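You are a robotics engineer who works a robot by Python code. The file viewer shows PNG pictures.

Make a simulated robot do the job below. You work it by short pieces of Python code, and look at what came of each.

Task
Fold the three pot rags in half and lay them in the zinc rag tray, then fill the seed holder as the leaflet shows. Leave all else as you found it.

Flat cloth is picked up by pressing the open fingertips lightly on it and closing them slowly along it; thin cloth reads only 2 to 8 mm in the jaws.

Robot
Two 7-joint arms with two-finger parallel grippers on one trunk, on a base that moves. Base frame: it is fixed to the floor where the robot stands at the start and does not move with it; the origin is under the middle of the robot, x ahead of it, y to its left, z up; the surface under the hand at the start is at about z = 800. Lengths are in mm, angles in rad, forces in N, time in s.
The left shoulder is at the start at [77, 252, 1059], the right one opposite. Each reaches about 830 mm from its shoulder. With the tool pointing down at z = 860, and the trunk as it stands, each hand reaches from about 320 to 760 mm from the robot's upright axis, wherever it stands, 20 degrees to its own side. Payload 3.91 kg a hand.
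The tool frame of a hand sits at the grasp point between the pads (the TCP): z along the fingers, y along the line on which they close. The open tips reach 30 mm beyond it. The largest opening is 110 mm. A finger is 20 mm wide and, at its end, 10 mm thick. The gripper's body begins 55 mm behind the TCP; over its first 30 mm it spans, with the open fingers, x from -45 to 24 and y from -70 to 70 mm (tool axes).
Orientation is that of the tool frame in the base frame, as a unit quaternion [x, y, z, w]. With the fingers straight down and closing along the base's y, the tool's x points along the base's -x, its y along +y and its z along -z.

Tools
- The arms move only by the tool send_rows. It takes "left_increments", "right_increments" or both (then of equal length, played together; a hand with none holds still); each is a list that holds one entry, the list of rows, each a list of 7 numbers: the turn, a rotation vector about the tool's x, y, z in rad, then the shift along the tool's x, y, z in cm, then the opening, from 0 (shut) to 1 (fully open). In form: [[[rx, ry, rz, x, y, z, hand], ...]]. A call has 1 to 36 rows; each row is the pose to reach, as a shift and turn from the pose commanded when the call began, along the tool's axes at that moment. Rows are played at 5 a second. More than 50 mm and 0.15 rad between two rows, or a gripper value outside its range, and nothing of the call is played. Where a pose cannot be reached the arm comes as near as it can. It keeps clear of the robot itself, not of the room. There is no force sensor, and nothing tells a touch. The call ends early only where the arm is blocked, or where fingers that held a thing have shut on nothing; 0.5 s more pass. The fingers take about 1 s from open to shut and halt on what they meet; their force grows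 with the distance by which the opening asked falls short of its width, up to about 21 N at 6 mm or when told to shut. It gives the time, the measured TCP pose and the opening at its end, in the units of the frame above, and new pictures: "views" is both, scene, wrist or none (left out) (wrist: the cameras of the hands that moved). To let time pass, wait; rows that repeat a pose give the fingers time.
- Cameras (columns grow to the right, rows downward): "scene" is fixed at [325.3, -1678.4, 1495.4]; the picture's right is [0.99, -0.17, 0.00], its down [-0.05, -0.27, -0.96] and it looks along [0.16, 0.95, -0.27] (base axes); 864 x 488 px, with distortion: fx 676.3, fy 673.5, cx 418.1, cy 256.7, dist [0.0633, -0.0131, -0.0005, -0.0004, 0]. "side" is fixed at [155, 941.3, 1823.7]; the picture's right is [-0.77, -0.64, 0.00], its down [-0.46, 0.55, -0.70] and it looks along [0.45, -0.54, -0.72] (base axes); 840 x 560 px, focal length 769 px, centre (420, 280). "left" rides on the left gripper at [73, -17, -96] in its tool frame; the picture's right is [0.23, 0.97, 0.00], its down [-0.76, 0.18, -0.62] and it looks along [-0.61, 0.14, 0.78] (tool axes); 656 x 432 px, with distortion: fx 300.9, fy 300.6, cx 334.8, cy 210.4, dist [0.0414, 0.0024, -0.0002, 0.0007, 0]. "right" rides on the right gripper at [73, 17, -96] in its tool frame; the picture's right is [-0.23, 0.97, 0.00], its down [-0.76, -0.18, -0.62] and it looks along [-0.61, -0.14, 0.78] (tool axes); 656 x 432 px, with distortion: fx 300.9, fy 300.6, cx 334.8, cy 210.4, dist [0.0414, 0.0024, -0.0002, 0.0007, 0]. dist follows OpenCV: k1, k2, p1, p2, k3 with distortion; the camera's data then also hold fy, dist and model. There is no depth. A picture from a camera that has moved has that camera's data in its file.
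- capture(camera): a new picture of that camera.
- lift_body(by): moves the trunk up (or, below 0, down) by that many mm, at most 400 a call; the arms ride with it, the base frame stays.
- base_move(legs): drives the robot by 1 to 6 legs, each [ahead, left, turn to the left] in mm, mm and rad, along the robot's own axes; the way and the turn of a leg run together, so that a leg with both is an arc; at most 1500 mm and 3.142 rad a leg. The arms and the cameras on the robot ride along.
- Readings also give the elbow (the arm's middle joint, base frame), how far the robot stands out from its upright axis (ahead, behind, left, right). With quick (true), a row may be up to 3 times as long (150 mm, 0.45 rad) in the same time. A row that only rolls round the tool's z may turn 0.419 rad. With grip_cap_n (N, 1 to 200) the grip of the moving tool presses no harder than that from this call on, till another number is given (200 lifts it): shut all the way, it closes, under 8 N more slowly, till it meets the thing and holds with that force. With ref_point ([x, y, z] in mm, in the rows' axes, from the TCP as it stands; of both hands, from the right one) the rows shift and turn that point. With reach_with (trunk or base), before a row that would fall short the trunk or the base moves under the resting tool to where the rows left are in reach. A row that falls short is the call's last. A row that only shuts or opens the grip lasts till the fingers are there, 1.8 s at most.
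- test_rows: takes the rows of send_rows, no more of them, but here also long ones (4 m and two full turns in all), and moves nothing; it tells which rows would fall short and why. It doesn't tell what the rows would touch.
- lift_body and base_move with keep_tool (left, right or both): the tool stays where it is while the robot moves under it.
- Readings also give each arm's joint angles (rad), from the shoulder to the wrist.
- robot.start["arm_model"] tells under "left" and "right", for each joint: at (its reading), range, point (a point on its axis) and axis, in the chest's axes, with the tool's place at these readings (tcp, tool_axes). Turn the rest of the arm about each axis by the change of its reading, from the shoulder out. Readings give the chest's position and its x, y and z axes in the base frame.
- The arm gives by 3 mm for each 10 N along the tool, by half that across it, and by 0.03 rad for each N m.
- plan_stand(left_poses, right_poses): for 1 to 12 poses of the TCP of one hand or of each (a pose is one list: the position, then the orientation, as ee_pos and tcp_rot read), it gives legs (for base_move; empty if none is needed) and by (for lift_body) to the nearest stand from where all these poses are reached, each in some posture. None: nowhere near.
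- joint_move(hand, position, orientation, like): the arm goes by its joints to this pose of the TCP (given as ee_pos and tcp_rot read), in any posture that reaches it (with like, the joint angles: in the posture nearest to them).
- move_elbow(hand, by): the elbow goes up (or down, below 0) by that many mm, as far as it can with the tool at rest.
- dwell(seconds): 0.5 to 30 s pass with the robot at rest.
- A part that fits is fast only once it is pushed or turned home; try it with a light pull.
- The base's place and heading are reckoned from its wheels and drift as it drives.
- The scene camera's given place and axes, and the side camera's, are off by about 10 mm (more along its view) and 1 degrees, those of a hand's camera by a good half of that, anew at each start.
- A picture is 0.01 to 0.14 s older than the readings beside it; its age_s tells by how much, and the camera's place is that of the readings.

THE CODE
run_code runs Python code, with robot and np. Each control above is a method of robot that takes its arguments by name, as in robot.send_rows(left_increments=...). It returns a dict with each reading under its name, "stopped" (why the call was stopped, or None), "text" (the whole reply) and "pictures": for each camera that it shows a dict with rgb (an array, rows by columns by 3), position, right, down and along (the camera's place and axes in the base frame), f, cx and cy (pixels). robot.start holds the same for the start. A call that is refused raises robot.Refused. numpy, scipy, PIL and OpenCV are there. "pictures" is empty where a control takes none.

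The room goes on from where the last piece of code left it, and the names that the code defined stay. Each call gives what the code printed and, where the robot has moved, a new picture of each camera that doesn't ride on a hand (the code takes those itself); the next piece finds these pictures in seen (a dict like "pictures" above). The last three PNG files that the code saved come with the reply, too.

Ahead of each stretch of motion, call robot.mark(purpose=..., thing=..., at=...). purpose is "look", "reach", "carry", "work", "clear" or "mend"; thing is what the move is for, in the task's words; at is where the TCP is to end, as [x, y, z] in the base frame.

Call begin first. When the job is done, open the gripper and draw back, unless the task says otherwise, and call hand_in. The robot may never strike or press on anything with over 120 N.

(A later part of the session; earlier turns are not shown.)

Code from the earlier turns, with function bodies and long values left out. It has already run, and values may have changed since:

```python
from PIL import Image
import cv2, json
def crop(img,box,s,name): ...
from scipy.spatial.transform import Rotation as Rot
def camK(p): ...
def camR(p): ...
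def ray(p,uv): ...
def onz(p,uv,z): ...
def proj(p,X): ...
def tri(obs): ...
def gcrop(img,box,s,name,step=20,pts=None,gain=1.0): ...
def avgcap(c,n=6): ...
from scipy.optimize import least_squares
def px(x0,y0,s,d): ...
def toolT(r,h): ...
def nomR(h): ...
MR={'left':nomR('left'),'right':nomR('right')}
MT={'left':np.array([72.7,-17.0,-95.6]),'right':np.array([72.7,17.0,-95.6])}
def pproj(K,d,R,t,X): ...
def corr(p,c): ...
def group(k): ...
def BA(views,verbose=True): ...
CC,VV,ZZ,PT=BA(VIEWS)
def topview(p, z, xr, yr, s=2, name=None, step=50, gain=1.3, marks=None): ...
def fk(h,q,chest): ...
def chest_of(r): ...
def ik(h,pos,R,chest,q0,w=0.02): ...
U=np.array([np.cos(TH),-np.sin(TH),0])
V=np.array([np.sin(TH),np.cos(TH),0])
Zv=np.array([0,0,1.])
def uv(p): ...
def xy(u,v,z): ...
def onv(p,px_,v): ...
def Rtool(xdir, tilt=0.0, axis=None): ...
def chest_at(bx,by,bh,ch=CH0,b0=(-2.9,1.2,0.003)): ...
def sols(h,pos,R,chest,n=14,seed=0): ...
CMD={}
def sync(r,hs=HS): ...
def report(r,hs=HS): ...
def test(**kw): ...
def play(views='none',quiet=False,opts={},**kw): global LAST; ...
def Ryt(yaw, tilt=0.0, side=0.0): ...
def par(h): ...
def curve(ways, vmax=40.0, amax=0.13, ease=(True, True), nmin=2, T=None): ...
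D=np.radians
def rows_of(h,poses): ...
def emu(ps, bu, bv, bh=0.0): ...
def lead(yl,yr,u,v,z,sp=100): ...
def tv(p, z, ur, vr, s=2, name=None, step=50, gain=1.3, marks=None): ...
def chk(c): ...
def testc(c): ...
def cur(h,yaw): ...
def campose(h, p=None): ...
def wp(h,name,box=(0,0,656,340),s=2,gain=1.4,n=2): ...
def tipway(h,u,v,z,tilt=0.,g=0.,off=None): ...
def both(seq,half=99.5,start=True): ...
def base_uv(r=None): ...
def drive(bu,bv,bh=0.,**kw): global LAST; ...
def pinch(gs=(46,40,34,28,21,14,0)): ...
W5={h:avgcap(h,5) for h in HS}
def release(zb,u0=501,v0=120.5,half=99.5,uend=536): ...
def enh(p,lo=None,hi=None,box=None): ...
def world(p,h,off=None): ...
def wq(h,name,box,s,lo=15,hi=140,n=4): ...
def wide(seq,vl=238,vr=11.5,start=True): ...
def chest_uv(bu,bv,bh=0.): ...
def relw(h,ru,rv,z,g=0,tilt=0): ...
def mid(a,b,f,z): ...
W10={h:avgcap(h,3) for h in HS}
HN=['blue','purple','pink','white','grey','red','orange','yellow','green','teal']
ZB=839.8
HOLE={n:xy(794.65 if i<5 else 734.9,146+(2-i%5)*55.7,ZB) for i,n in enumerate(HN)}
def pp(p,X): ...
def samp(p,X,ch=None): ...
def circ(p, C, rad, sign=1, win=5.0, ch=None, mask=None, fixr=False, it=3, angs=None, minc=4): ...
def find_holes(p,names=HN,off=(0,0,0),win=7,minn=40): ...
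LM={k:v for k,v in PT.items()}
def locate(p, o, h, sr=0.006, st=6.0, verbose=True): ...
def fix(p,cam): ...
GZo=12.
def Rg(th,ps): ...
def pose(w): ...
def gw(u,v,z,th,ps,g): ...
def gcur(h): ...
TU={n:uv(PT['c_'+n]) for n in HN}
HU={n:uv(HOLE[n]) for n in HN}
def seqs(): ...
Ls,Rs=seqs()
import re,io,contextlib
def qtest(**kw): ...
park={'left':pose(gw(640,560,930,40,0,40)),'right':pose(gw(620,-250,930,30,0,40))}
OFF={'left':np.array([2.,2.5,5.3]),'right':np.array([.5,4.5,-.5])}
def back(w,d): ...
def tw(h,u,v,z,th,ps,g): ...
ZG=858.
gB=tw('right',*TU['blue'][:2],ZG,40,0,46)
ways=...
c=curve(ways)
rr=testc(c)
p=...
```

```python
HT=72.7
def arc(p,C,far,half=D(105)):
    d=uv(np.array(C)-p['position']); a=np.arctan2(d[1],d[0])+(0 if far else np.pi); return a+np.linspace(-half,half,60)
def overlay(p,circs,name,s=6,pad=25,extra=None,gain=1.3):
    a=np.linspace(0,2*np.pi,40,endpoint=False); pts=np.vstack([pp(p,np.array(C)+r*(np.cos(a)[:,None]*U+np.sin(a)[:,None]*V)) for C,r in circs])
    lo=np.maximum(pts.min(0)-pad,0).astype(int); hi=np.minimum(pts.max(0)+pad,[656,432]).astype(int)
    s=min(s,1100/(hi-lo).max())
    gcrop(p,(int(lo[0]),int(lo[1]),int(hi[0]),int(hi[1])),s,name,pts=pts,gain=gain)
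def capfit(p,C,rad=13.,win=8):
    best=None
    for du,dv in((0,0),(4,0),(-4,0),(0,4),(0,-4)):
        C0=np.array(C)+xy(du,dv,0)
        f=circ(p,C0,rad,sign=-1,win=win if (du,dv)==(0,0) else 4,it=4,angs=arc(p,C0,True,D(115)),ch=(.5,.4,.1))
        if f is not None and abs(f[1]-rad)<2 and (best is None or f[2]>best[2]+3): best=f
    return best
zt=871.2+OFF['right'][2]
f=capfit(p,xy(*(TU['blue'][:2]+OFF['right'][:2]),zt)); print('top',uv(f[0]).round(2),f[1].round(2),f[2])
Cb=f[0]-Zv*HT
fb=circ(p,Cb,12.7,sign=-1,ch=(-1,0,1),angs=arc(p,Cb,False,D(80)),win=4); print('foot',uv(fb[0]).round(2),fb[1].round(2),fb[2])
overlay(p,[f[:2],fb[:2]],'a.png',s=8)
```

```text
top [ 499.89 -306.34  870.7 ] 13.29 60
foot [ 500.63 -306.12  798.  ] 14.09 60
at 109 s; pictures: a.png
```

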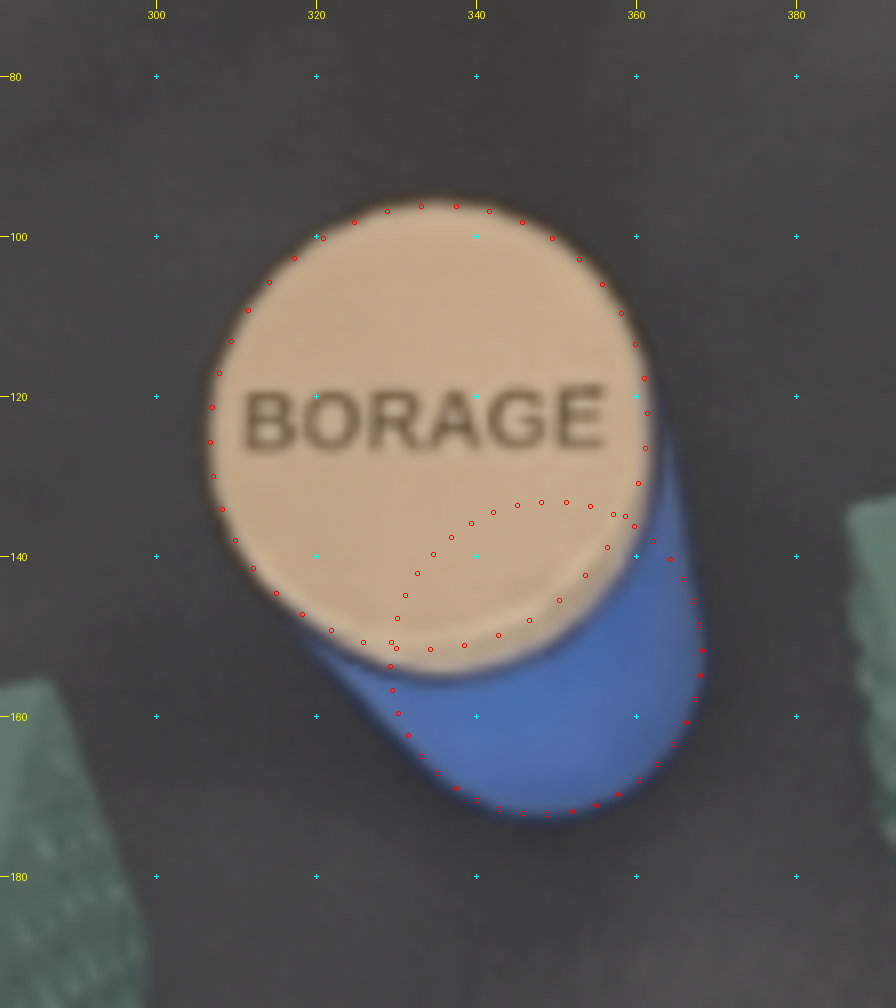

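```python
fB=f; pB=p
g=np.array(gw(*uv(f[0])[:2],ZG+OFF['right'][2],40,0,46))
c=curve({'right':[gcur('right'),g]},vmax=16); c['right']+=[pose(np.r_[g[:6],0])]; chk(c)
robot.mark(purpose='reach',thing='blue seed tube',at=[float(a) for a in c['right'][-1][0]])
r=play(**c)
p=fix(avgcap('right',4),'right'); gcrop(p,(150,40,520,300),3.5,'a.png',gain=1.3)
f=capfit(p,fB[0]); print('top',uv(f[0]).round(2),f[1].round(2),f[2])
d1=pB['position'][2]-zt; d2=p['position'][2]-zt
dz=(fB[1]/d1*d1-f[1]/d2*d2)/(fB[1]/d1-f[1]/d2); print('cap higher by',dz,'radius',f[1]*(d2-dz)/d2,d1,d2)
```

```text
right 7 max step 11.3 0.0
t 110.8 stopped None
right uv [ 492.  -306.5  866.7] dev [-0.2 -0.2  0. ] rot [-0.001 -0.    -0.002] w 26.7 q [2.098, 1.655, -1.705, 2.335, -2.224, 0.944, 0.904] elb [ 117. -479. 1055.]
top [ 500.03 -306.7   870.7 ] 13.15 60
cap higher by -6.004698021408722 radius 13.850432612537075 143.0688464903967 112.57073615643253
at 111 s; pictures: scene, side, a.png
```

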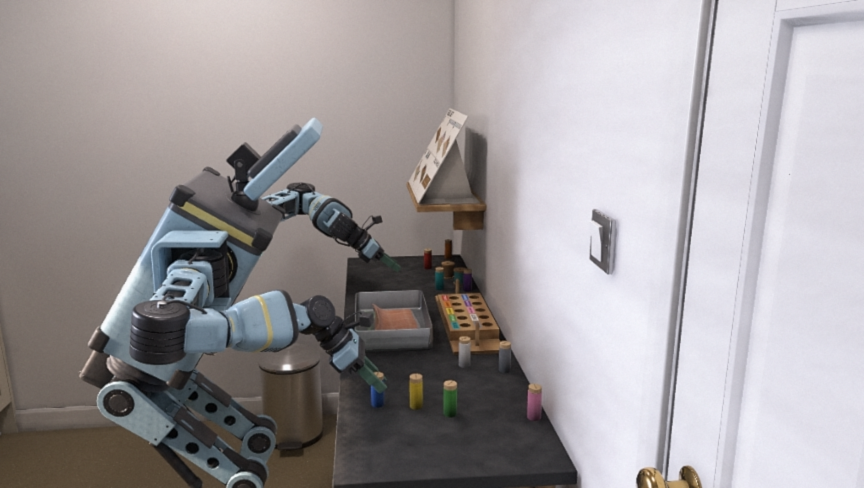

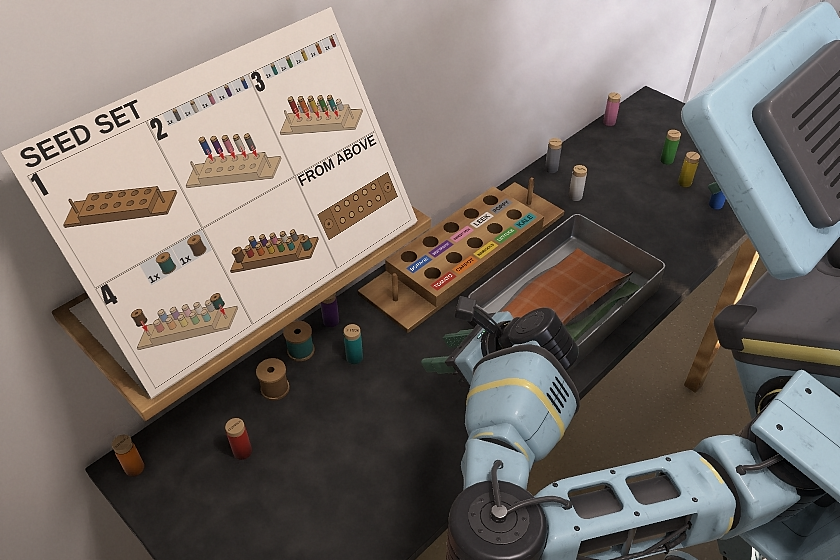

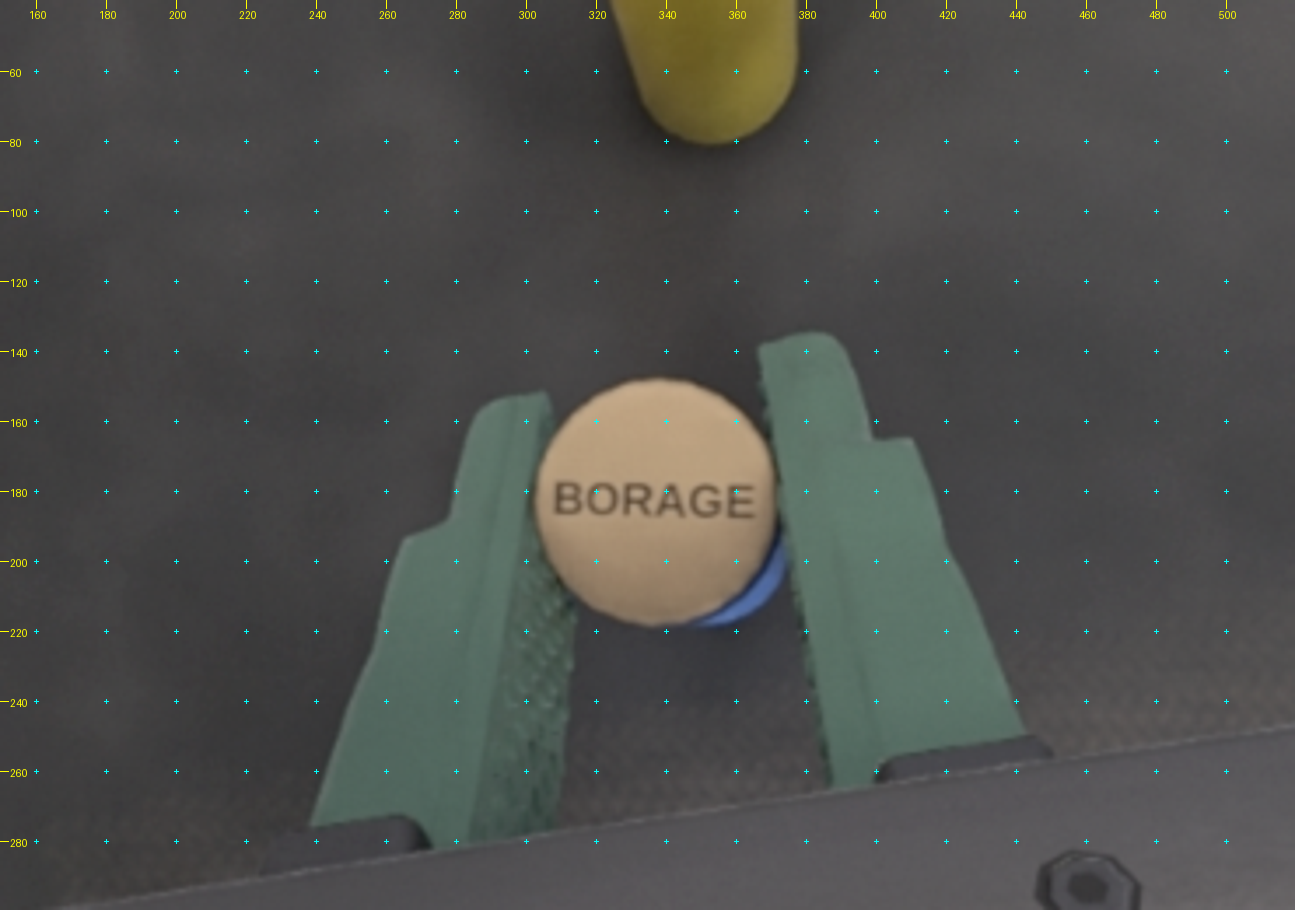

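```python
def tube_in_tool(h,p,f):
    t,R=campose(h,p['told']); return R.T@(f[0]-t),R.T@Zv
GRIP={'right':tube_in_tool('right',p,f)}; print(GRIP)
g0=gcur('right')
c=curve({'right':[g0,g0+[8,4,55,0,0,0,0],tw('right',570,-120,952,40,8,0),tw('right',665,215,945,40,22,0)]}); chk(c); rr=testc(c)
if 'every row' in rr['text']:
    robot.mark(purpose='carry',thing='blue seed tube',at=[float(a) for a in c['right'][-1][0]+95*U])
    r=play(**c)
    r=drive(124,105,0)
    p=fix(avgcap('right',4),'right'); gcrop(p,(0,0,656,340),2,'a.png',gain=1.3)
    pl=fix(avgcap('left',4),'left'); gcrop(pl,(0,0,656,340),2,'b.png',gain=1.5)
    o,rs=find_holes(p,off=(3,4,0)); print(list(o),rs); w,off=locate(p,o,'right')
```

```text
{'right': (array([ 8.46336495, -0.2828946 ,  1.14509367]), array([ 0.64258221, -0.00029072, -0.76621669]))}
right 18 max step 38.2 0.028
every row is in reach
t 114.8 stopped None
right uv [658.6 216.3 953.9] dev [ 0.2 -0.3  0.2] rot [ 0.005  0.002 -0.003] w 26.7 q [2.22, 0.028, -1.555, 1.353, -2.086, 1.215, 1.056] elb [ 445. -121. 1086.]
leg [94.966 -0.541 -0.006] stopped None base [129.247 106.281   0.   ] out [660.0, 310.0, 620.0, 310.0]
t 116.5 stopped None
left uv [649.3 413.  918.4] dev [0. 0. 0.] rot [0. 0. 0.] w 47.7 q [2.344, 1.173, -1.869, 2.346, -2.47, 1.302, 1.517] elb [ 357.  655. 1082.]
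right uv [753.5 213.1 954.4] dev [0. 0. 0.] rot [0. 0. 0.] w 26.7 q [2.222, 0.026, -1.559, 1.353, -2.086, 1.22, 1.054] elb [ 538. -123. 1087.]
['h_blue', 'h_pink', 'h_white', 'h_grey', 'h_orange'] [np.float64(14.7), np.float64(14.6), np.float64(14.59), np.float64(14.59), np.float64(14.64)]
right told-true [-1.1 10.9 -2.7] rot deg [-0.02 -0.01 -0.9 ] rms 0.1 n 5
at 116 s; pictures: scene, side, a.png, b.png
```

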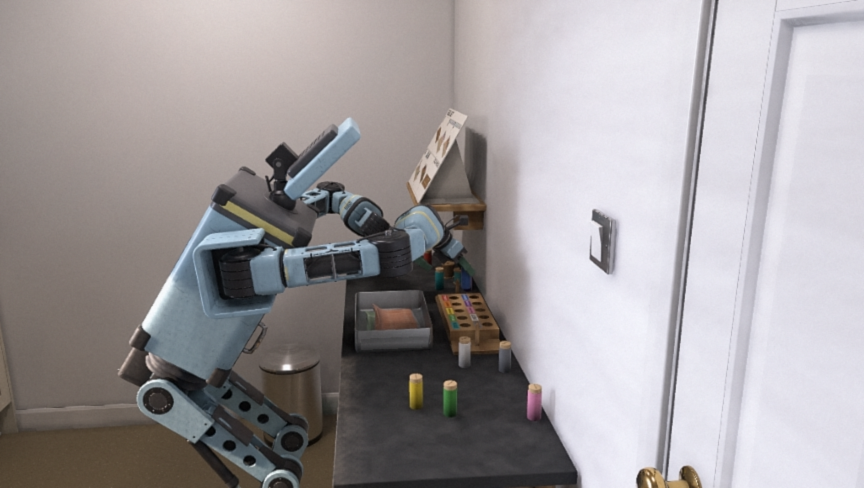

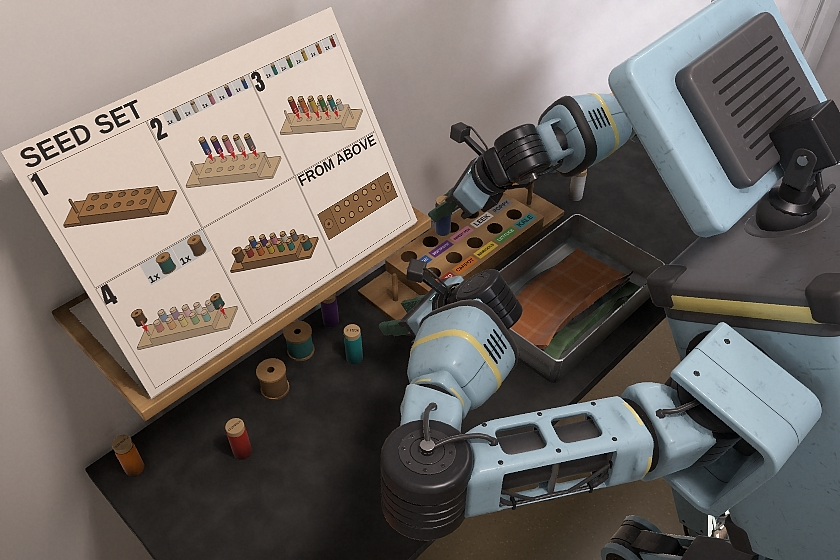

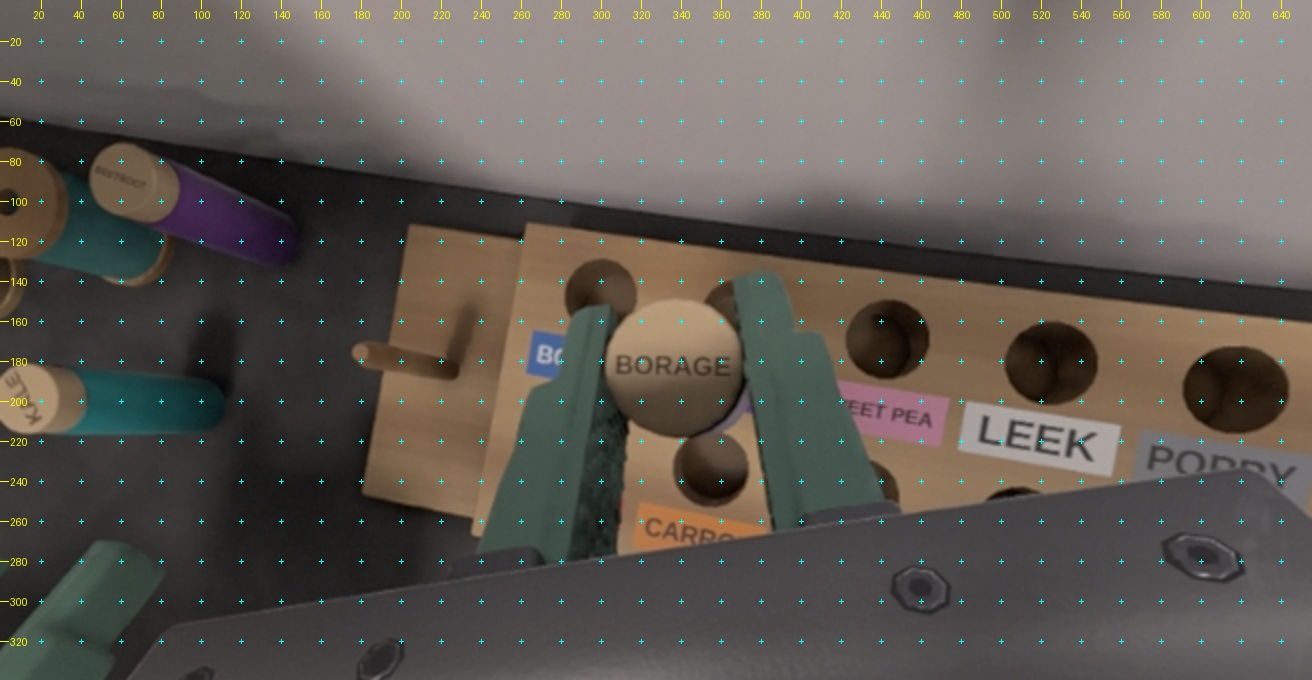

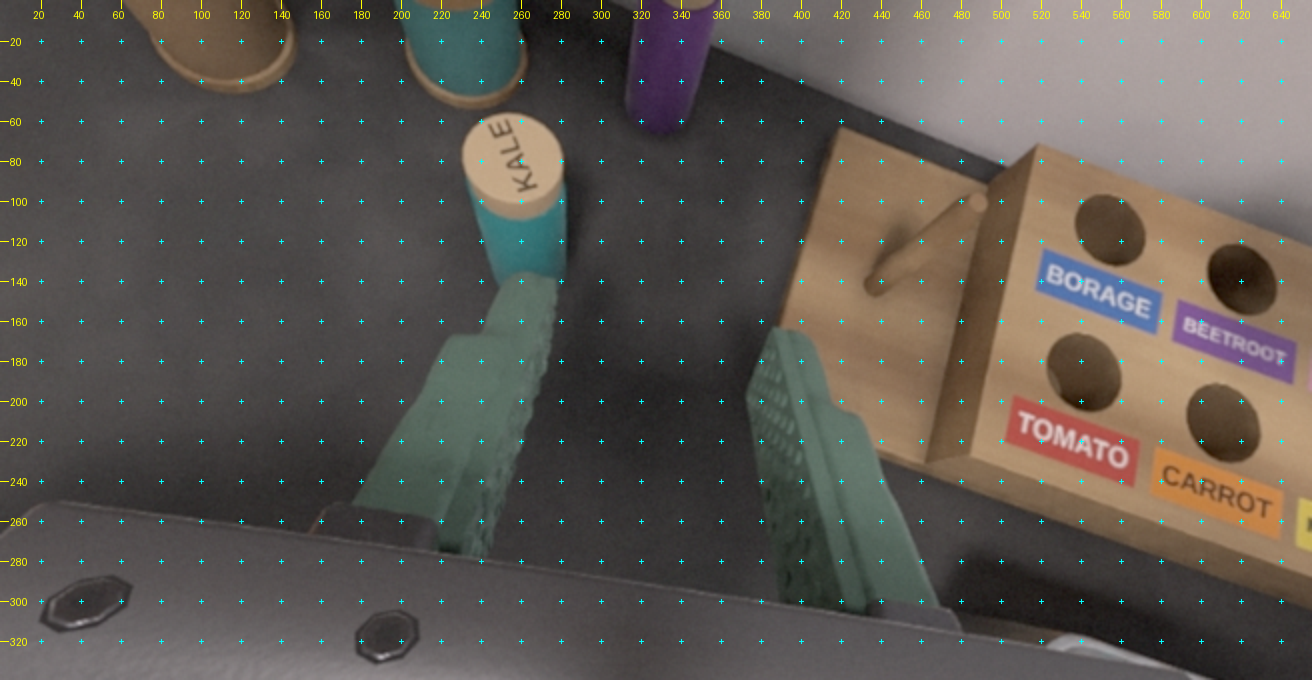

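```python
def ortho(p,z,u0,u1,v0,v1,s=3):
    us=np.arange(u1,u0,-1/s); vs=np.arange(v1,v0,-1/s); Vv,Uu=np.meshgrid(vs,us)
    W=Uu.ravel()[:,None]*U+Vv.ravel()[:,None]*V+z*Zv; q=pp(p,W).astype(np.float32)
    return cv2.remap(p['rgb'].astype(np.float32),q[:,0].reshape(Uu.shape),q[:,1].reshape(Uu.shape),cv2.INTER_CUBIC,borderValue=0)
BOX=(685,825,-10,302)
refs=[]
for P_,off in((W5['left'],(4,-2,5)),(W10['left'],(1,3,5.5))):
    q=fix(P_,'left'); o,rs=find_holes(q,off=off); wq_,_=locate(q,o,'left'); refs.append(ortho(wq_,ZB,*BOX))
REF=(refs[0]+refs[1])/2
Image.fromarray(np.clip(np.vstack(refs+[ortho(w,ZB,*BOX)])*1.3,0,255).astype(np.uint8)).save('a.png')
PATCH={}
for i,n in enumerate(HN):
    u=(768.8 if i<5 else 709.1); v=146+(2-i%5)*55.7
    for j,dv in enumerate((-19,-6.5,6.5,19)):
        PATCH[f'l_{n}{j}']=(u,v+dv); LM[f'l_{n}{j}']=xy(u,v+dv,ZB)
def find_labels(p,off=(0,0,0),win=4,thr=.9):
    q=dict(p); q['position']=np.array(p['position'])-xy(*off); im=ortho(q,ZB,*BOX); o={}
    im=cv2.GaussianBlur(im,(0,0),1.5); ref=cv2.GaussianBlur(REF,(0,0),.7)
    for k,(u,v) in PATCH.items():
        r,c=int(round((BOX[1]-u)*3)),int(round((BOX[3]-v)*3)); a,b,m=33,25,int(win*3)
        T=ref[r-a:r+a+1,c-b:c+b+1]; S=im[r-a-m:r+a+m+1,c-b-m:c+b+m+1]
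        if S.shape[:2]!=(2*(a+m)+1,2*(b+m)+1) or S.min()<=0.5: continue
        M=cv2.matchTemplate(S,T,cv2.TM_CCOEFF_NORMED); y,x=np.unravel_index(M.argmax(),M.shape)
        if M[y,x]<thr or min(x,y)==0 or max(x,y)==2*m: continue
        dy=(M[y-1,x]-M[y+1,x])/(2*(M[y-1,x]-2*M[y,x]+M[y+1,x])); dx=(M[y,x-1]-M[y,x+1])/(2*(M[y,x-1]-2*M[y,x]+M[y,x+1]))
        o[k]=tuple(pp(q,xy(u-(y+dy-m)/3,v-(x+dx-m)/3,ZB))[0])
    return o
ol=find_labels(w); print(len(ol),list(ol)); print(np.array([uv(onz(w,q,ZB)-LM[k])[:2] for k,q in ol.items()]).round(2).T)
o,rs=find_holes(pl,off=(1,4,5)); wl_,offl=locate(pl,o,'left'); ol=find_labels(wl_); print(np.array([uv(onz(wl_,q,ZB)-LM[k])[:2] for k,q in ol.items()]).round(2).T)
t,R=campose('right',p['told']); top=t+R@GRIP['right'][0]; f=capfit(p,top,win=3); print('cap moved',(R.T@(f[0]-top)).round(2),f[1:3])
overlay(p,[f[:2],(t+R@(GRIP['right'][0]-HT*GRIP['right'][1]),13.8)],'b.png',s=9,pad=12,gain=1.6)
```

```text
left told-true [ 4.  -2.1  5.4] rot deg [ 0.44  0.17 -0.44] rms 0.07 n 10
left told-true [1.1 3.2 5.5] rot deg [ 0.4   0.16 -0.65] rms 0.08 n 10
7 ['l_blue3', 'l_pink0', 'l_pink1', 'l_white0', 'l_white1', 'l_white2', 'l_white3']
[[-0.21 -0.3  -0.32 -0.27 -0.26 -0.25 -0.22]
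 [ 0.58  0.17  0.22  0.22  0.16  0.08  0.14]]
left told-true [1.9 8.4 4. ] rot deg [ 0.34  0.07 -0.4 ] rms 0.21 n 4
[[ 0.03 -0.05 -0.13 -0.17  0.52  0.36  0.24  0.18  0.04 -0.02 -0.08 -0.11  0.41  0.34  0.29  0.23]
 [-0.22 -0.26 -0.26 -0.2  -0.49 -0.47 -0.44 -0.39 -0.42 -0.39 -0.34 -0.29 -0.52 -0.45 -0.49 -0.48]]
cap moved [-0.02 -0.18 -0.01] (np.float64(13.027319769069837), 51)
at 116 s; pictures: a.png, b.png
```

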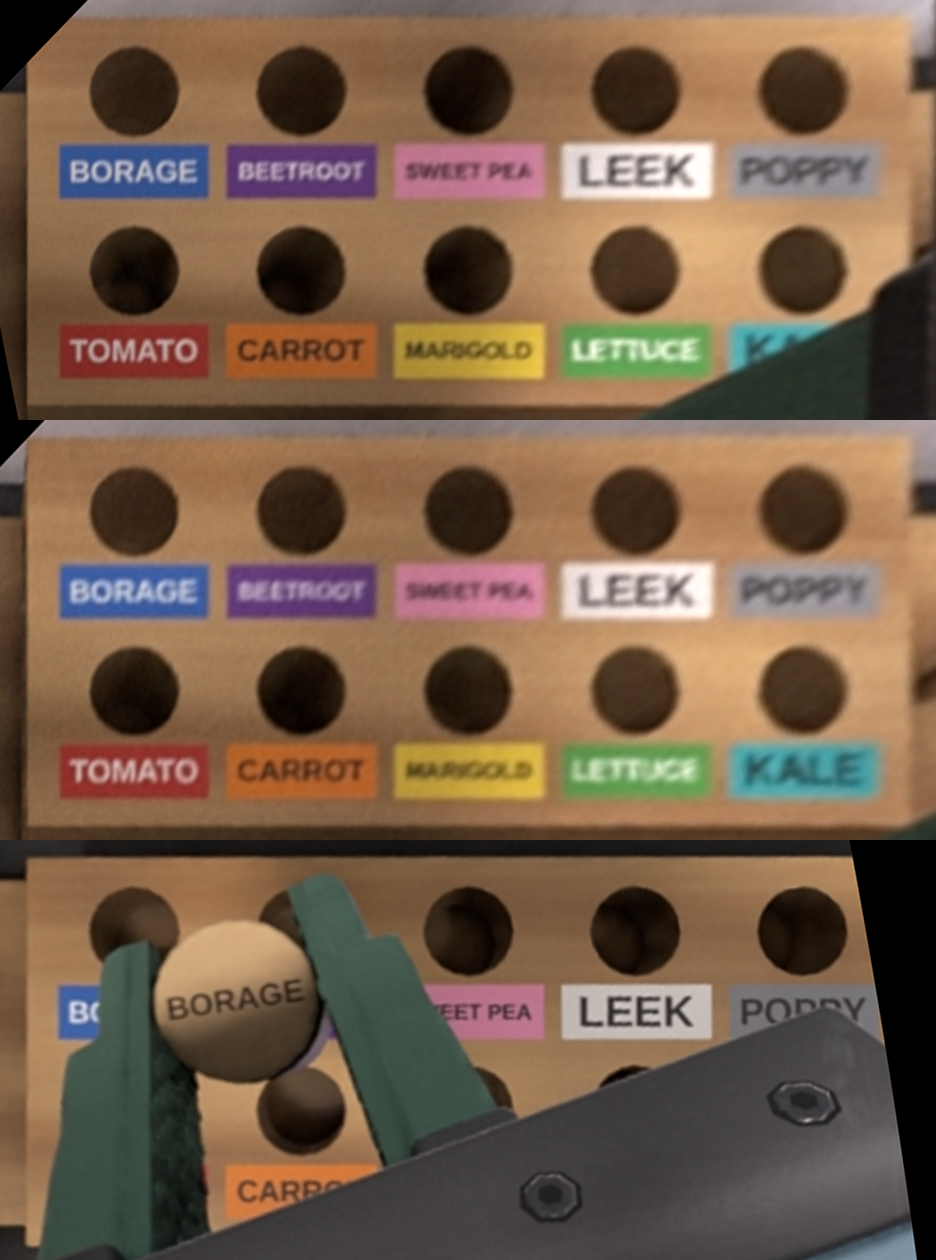

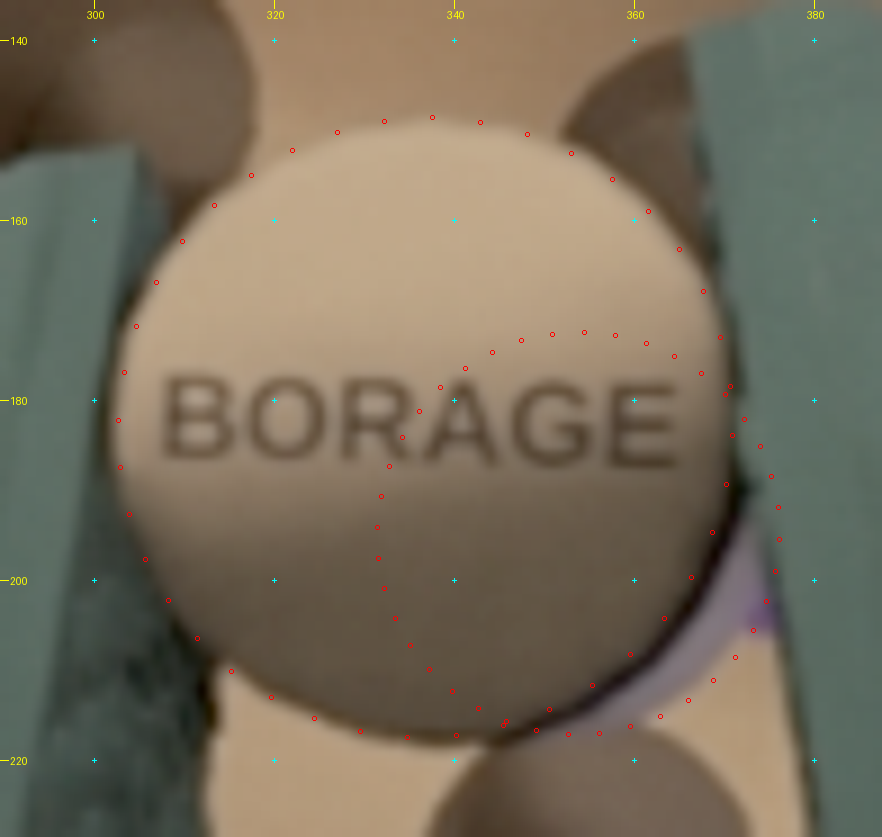

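```python
REF[330:, 560:]=refs[1][330:,560:]; REF[240:,820:]=refs[1][240:,820:]; REF[300:,690:]=refs[1][300:,690:]
R00=Rtool(U,0); MUV=np.array([U,V,Zv])
def Rg(th,ps,ro=0.): return Rot.from_rotvec(Zv*ps).as_matrix()@Rot.from_rotvec(U*ro).as_matrix()@Rtool(U,th)
def pose(w):
    R=Rg(w[3],w[4],w[5]); return (xy(*w[:3])-GZo*R[:,2],R,w[6])
def wof(p,R,g):
    a=Rot.from_matrix(MUV@R@R00.T@MUV.T).as_euler('ZXY'); return np.r_[uv(p+GZo*R[:,2]),-a[2],a[0],a[1],g]
def gcur(h): return wof(*CMD[h])
def mount(h):
    c=CC[h]; return MR[h]@Rot.from_rotvec(c[3:]).as_matrix(),MT[h]+MR[h]@c[:3]
def tool_of(h,w):
    Rm,tm=mount(h); R=camR(w)@Rm.T; return np.array(w['position'])-R@tm,R
REL={}
def see(h,off,holes=HN,n=3,verbose=True,win=6):
    p=fix(avgcap(h,n),h); o,rs=find_holes(p,holes,off=off,win=win)
    w=p; 
    if o: w,_=locate(p,o,h,verbose=False); ol=find_labels(w,win=3)
    else: ol=find_labels(p,off=off,win=win)
    o.update(ol); w,of=locate(p,o,h,verbose=verbose,sr=.005)
    if verbose: print('  marks',[k for k in o if k[0]=='h'],len(ol),'labels')
    t,R=tool_of(h,w); REL[h]=(CMD[h][0].copy(),CMD[h][1].copy(),t,R); return p,w,of
def aim(h,foot,ps,g=0,L=None):
    # commanded way-point that puts the held thing's foot at this true place, upright
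    top,ax=GRIP[h][:2]; L=HT if L is None else L; pc,Rc,t,R=REL[h]
    th=np.arctan2(ax[0],-ax[2]); Rd=Rg(th,D(ps)); ax=np.array([np.sin(th),0,-np.cos(th)])
    pd=np.array(foot)-Rd@(top-L*ax); Q=Rc@R.T
    return wof(pc+Q@(pd-t),Q@Rd,g)
def foot_now(h,L=None):
    top,ax=GRIP[h][:2]; L=HT if L is None else L; pc,Rc,t,R=REL[h]; th=np.arctan2(ax[0],-ax[2]); ax=np.array([np.sin(th),0,-np.cos(th)])
    return uv(t+R@(top-L*ax)),np.degrees(uv(R@ax)[:2])
p,w,off=see('right',(-1,11,-2.7)); print(foot_now('right'))
a=aim('right',HOLE['blue']+6*Zv,25); print(a.round(3),gcur('right').round(3))
c=curve({'right':[gcur('right'),a+[-4,-4,14,0,0,0,0],a]},vmax=20); chk(c); rr=testc(c)
if 'every row' in rr['text']:
    robot.mark(purpose='carry',thing='blue seed tube',at=[float(x) for x in c['right'][-1][0]])
    r=play(**c)
    p,w,off=see('right',off); ft,tl=foot_now('right'); print('foot-hole',(ft-HU['blue']).round(2),tl.round(2))
    overlay(w,[(HOLE['blue'],14.65),(xy(*ft),13.6),(HOLE['purple'],14.65)],'a.png',pad=50,gain=1.6)
```

```text
right told-true [-1.4 11.1 -2.5] rot deg [-0.03  0.04 -0.87] rms 0.2 n 12
  marks ['h_blue', 'h_pink', 'h_white', 'h_grey', 'h_orange'] 7 labels
(array([762.5820399 , 203.46451457, 888.22986314]), array([-0.05881328,  0.20375601]))
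[791.912 270.287 902.929   0.699   0.453   0.002   0.   ] [760.65  215.893 945.213   0.699   0.376  -0.002   0.   ]
right 7 max step 16.5 0.023
every row is in reach
t 118.3 stopped None
right uv [785.2 267.6 911.7] dev [ 0.2  0.7 -0.4] rot [-0.004 -0.003 -0.004] w 26.7 q [2.136, -0.171, -1.576, 1.004, -2.084, 1.065, 0.864] elb [ 529.  -57. 1058.]
right told-true [-1.2 11.9 -1.7] rot deg [-0.03 -0.   -0.  ] rms 0.02 n 1
  marks ['h_purple'] 0 labels
foot-hole [-0.45  0.46  4.93] [-0.28  0.05]
at 118 s; pictures: scene, side, a.png
```

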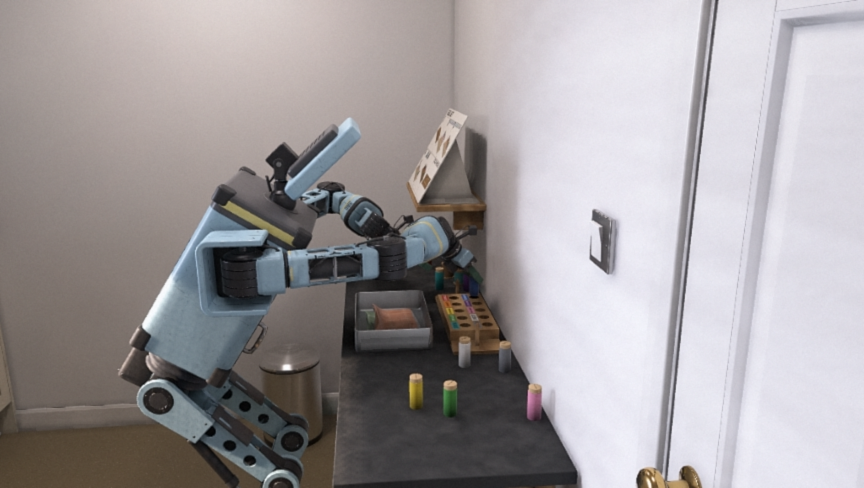

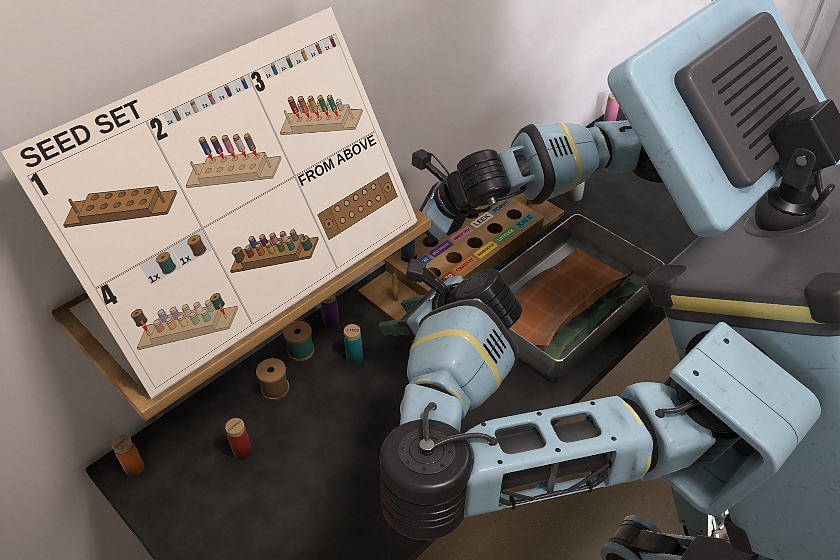

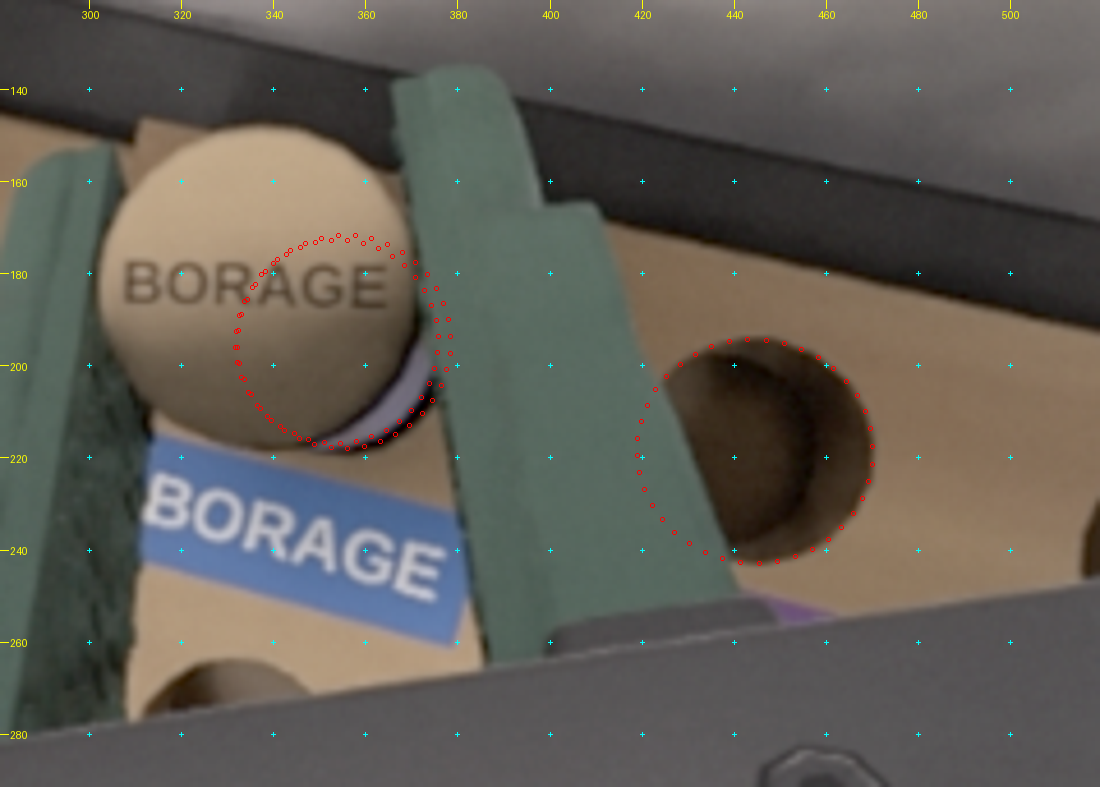

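```python
PRI={'right':np.r_[-xy(-1.3,11.3,-2.5),np.radians(xy(0,0,-.87))],'left':np.r_[-xy(1.9,8.4,4.),np.radians(xy(.35,.1,-.5))]}
def shifted(p,h,x):
    t,_=campose(h,p['told']); Rx=Rot.from_rotvec(x[3:]).as_matrix(); w=dict(p)
    w['position']=t+x[:3]+Rx@(np.array(p['position'])-t); w['right'],w['down'],w['along']=(Rx@camR(p)).T; return w
def locate(p,o,h,x0,sr=.004,st=(3,3,1.5),verbose=True):
    t,_=campose(h,p['told']); K,d=camK(p); R=camR(p); c0=np.array(p['position']); X=np.array([LM[k] for k in o]); q=np.array(list(o.values()))
    wt=np.array([.35 if k[0]=='h' else .7 for k in o])[:,None]
    def cam(x): Rx=Rot.from_rotvec(x[3:]).as_matrix(); return Rx@R,t+x[:3]+Rx@(c0-t)
    f=lambda x:np.r_[((pproj(K,d,*cam(x),X)-q)/wt).ravel(),(x-x0)[:3]/st,(x-x0)[3:]/sr]
    s=least_squares(f,x0,loss='soft_l1',f_scale=1.5)
    if verbose: print(h,'told-true',(-uv(s.x[:3])).round(1),'rot',np.degrees(uv(s.x[3:])).round(2),'rms px',np.sqrt(np.mean((pproj(K,d,*cam(s.x),X)-q)**2)).round(2),[k for k in o if k[0]=='h'],sum(k[0]=='l' for k in o),'labels')
    return shifted(p,h,s.x),s.x
FREE=set(HN)
def see(h,n=3,win=5,thr=.8,keep=True):
    p=fix(avgcap(h,n),h); x=PRI[h]; w=shifted(p,h,x)
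    for k in range(2):
        o,rs=find_holes(w,sorted(FREE),win=win if k==0 else 2.5); o.update(find_labels(w,win=win if k==0 else 2,thr=thr))
        if not o: print('NO MARKS'); break
        w,x=locate(p,o,h,PRI[h],verbose=k==1)
    if keep: PRI[h]=x
    t,R=tool_of(h,w); REL[h]=(CMD[h][0].copy(),CMD[h][1].copy(),t,R); w['o']=o; return p,w
p,w=see('right'); ft,tl=foot_now('right'); print('foot-hole',(ft-HU['blue']).round(2),tl.round(2))
print({k:uv(onz(w,q,ZB)-LM[k])[:2].round(2) for k,q in w['o'].items()})
# inner depth of a hole from its floor's edge
for z in(805,808,811,814):
    f=circ(w,xy(*HU['purple'][:2],z),14.6,sign=1,angs=np.linspace(D(-150),D(-30),40),win=3,minc=1,fixr=True); print(z,None if f is None else (uv(f[0])-HU['purple']).round(2))
```

```text
right told-true [-2.1 11.8 -2.2] rot [-0.   -0.01 -0.91] rms px 0.17 ['h_purple'] 1 labels
foot-hole [0.46 0.53 5.37] [-0.28  0.03]
{'h_purple': array([ 0.04, -0.  ]), 'l_blue1': array([-0.21,  0.02])}
805 [ -0.15  -1.97 -34.8 ]
808 [ -0.2   -1.24 -31.8 ]
811 [ -0.23  -0.51 -28.8 ]
814 [ -0.31   0.24 -25.8 ]
at 118 s; pictures: none, as the robot has not moved
```

```python
ZF=812.5
def insert(h,name,ps,over=2.0,zf=None):
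    zf=ZF if zf is None else zf
    a=aim(h,xy(*HU[name][:2],ZB),ps); z0=a[2]-ZB
    zs=[ZB+2,ZB-3,ZB-10,ZB-17,ZB-22.5,zf+1,zf-over/2,zf-over]
    c={h:[pose(np.r_[a[:2],z0+z,a[3:]]) for z in zs]}; chk(c)
    robot.mark(purpose='carry',thing=name+' seed tube',at=[float(x) for x in c[h][-1][0]])
    r=play(**c); print('cam dev',uv(campose(h)[0]-CMD[h][0]).round(1)); return r
r=insert('right','blue',25)
p,w=see('right',keep=False); ft,tl=foot_now('right'); print('foot',(ft-HU['blue']).round(2),ft[2],tl.round(2))
t,R=campose('right',p['told']); top=t+R@GRIP['right'][0]; f=capfit(p,top,win=3); print('cap moved',(R.T@(f[0]-top)).round(2),f[1:3])
gcrop(p,(220,90,560,300),3.5,'a.png',gain=1.5)
```

```text
right 8 max step 7.0 0.007
t 120.1 stopped None
right uv [785.3 266.5 877.1] dev [ 0.4  0.1 -0.4] rot [-0.003  0.001 -0.   ] w 26.7 q [2.08, -0.171, -1.602, 0.99, -2.115, 1.019, 0.869] elb [ 528.  -58. 1039.]
cam dev [ 2.  -0.9 -0.6]
right told-true [-1.9 11.9 -1.9] rot [-0.   -0.01 -0.96] rms px 0.15 ['h_purple'] 1 labels
foot [  0.22  -0.55 -29.2 ] 810.6016130898224 [ 0.21 -0.03]
cap moved [ 0.08 -0.27  0.07] (np.float64(13.035222673396477), 60)
at 120 s; pictures: scene, side, a.png
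```

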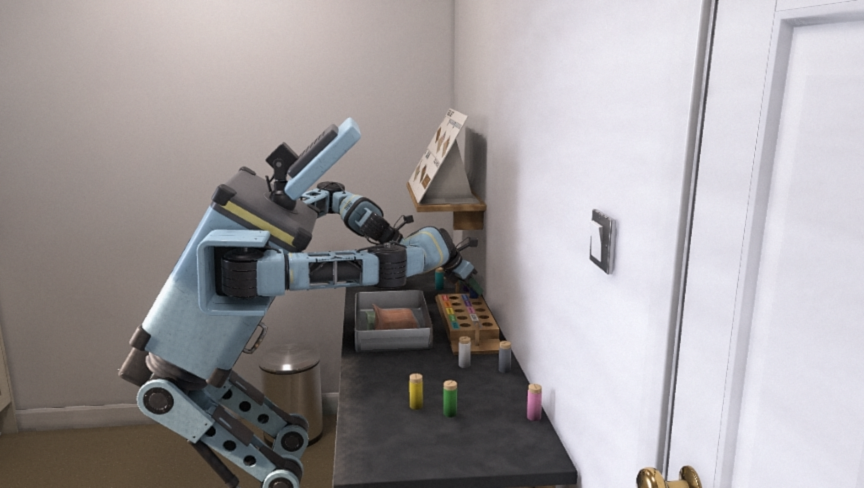

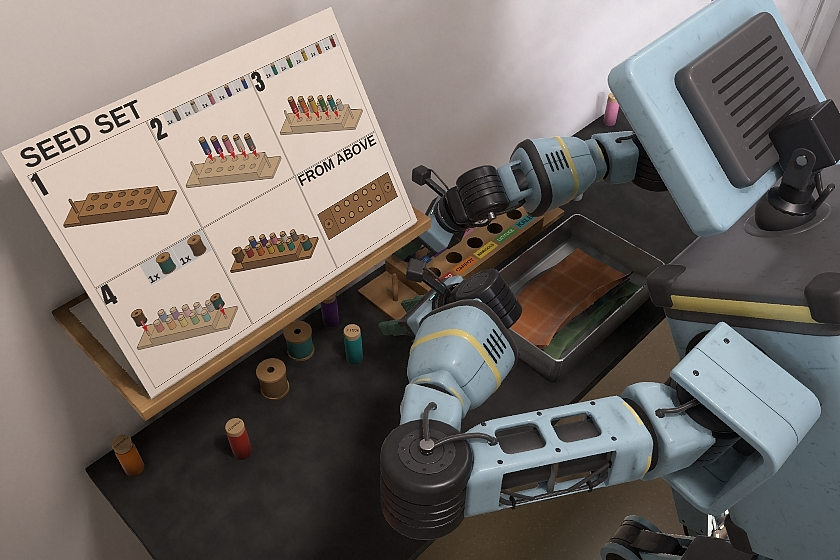

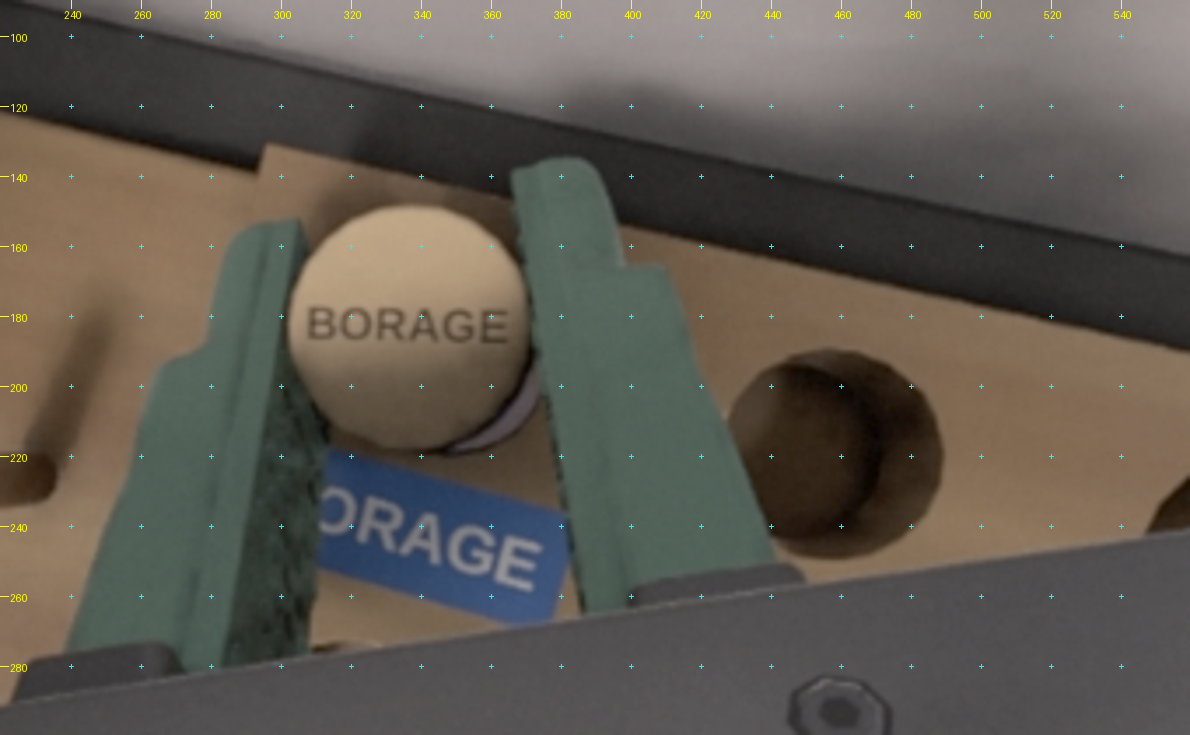

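```python
def nudge(h,dz,g=None,n=2):
    p0,R0,g0=CMD[h]; r=play(**{h:[(p0+Zv*dz*(i+1)/n,R0,g0 if g is None else g) for i in range(n)]}); 
    d=uv(campose(h)[0]-CMD[h][0]); print('cam dev',d.round(1)); return r,(d[2]+r[h+'_ee_pos'][2]-CMD[h][0][2])/2
robot.mark(purpose='work',thing='blue seed tube',at=[float(x) for x in CMD['right'][0]-3.5*Zv])
r,d=nudge('right',-3.5)
p,w=see('right',keep=False); ft,tl=foot_now('right'); print('foot',(ft-HU['blue']).round(2),ft[2],tl.round(2))
t,R=campose('right',p['told']); top=t+R@GRIP['right'][0]; f=capfit(p,top,win=3); print('cap moved',(R.T@(f[0]-top)).round(2),f[1:3])
```

```text
t 120.8 stopped None
right uv [785.1 266.4 877. ] dev [0.2 0.1 3. ] rot [-0.002 -0.004 -0.   ] w 26.7 q [2.079, -0.171, -1.604, 0.993, -2.121, 1.018, 0.874] elb [ 528.  -58. 1039.]
cam dev [ 1.8 -0.9  2.7]
right told-true [-1.8 11.9 -2. ] rot [-0.   -0.01 -0.96] rms px 0.13 ['h_purple'] 1 labels
foot [  0.28  -0.5  -29.28] 810.5168282328352 [-0.04 -0.06]
cap moved [ 0.07 -0.24  0.06] (np.float64(13.053549525833965), 60)
at 121 s; pictures: scene, side
```

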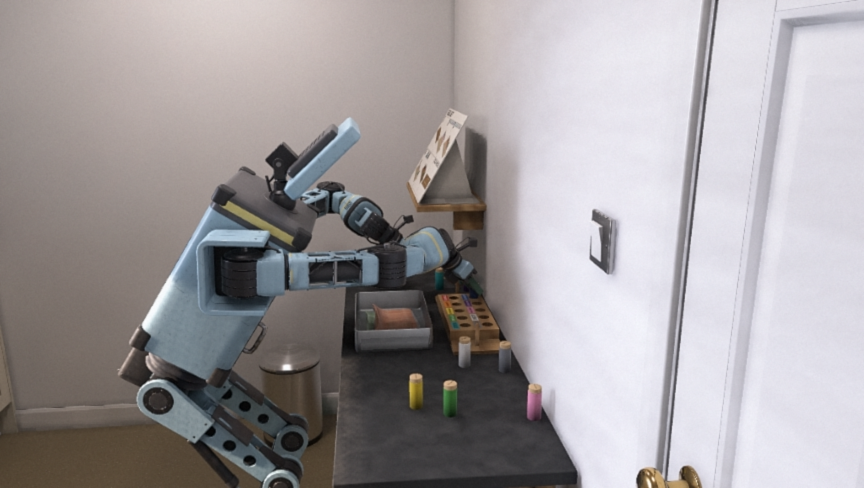

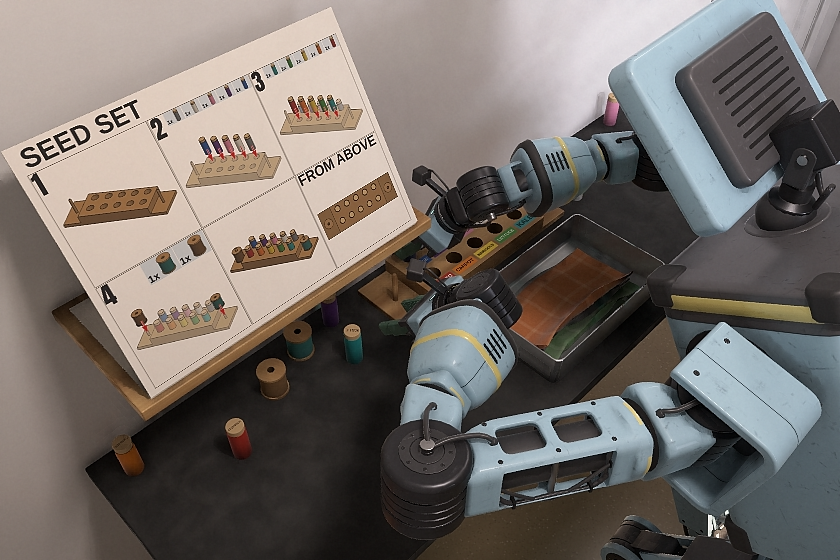

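```python
robot.mark(purpose='work',thing='blue seed tube',at=[float(x) for x in CMD['right'][0]+5.5*Zv])
r,d=nudge('right',5.7)
p,w=see('right',keep=False); ft,tl=foot_now('right'); print('foot',(ft-HU['blue']).round(2),ft[2],tl.round(2))
t,R=campose('right',p['told']); top=t+R@GRIP['right'][0]; f=capfit(p,top,win=3); print('cap moved',(R.T@(f[0]-top)).round(2),f[1:3])
```

```text
t 121.5 stopped None
right uv [785.5 266.3 878.9] dev [ 0.7 -0.  -0.8] rot [-0.003  0.001 -0.   ] w 26.7 q [2.082, -0.171, -1.6, 0.991, -2.114, 1.023, 0.869] elb [ 528.  -58. 1040.]
cam dev [ 1.8 -0.7 -1.1]
right told-true [-1.9 12.1 -2. ] rot [-0.   -0.01 -0.96] rms px 0.14 ['h_purple'] 1 labels
foot [  0.03  -0.56 -27.42] 812.3752271451148 [ 0.22 -0.01]
cap moved [ 0.1  -0.28  0.08] (np.float64(13.0169068633872), 60)
at 122 s; pictures: scene, side
```

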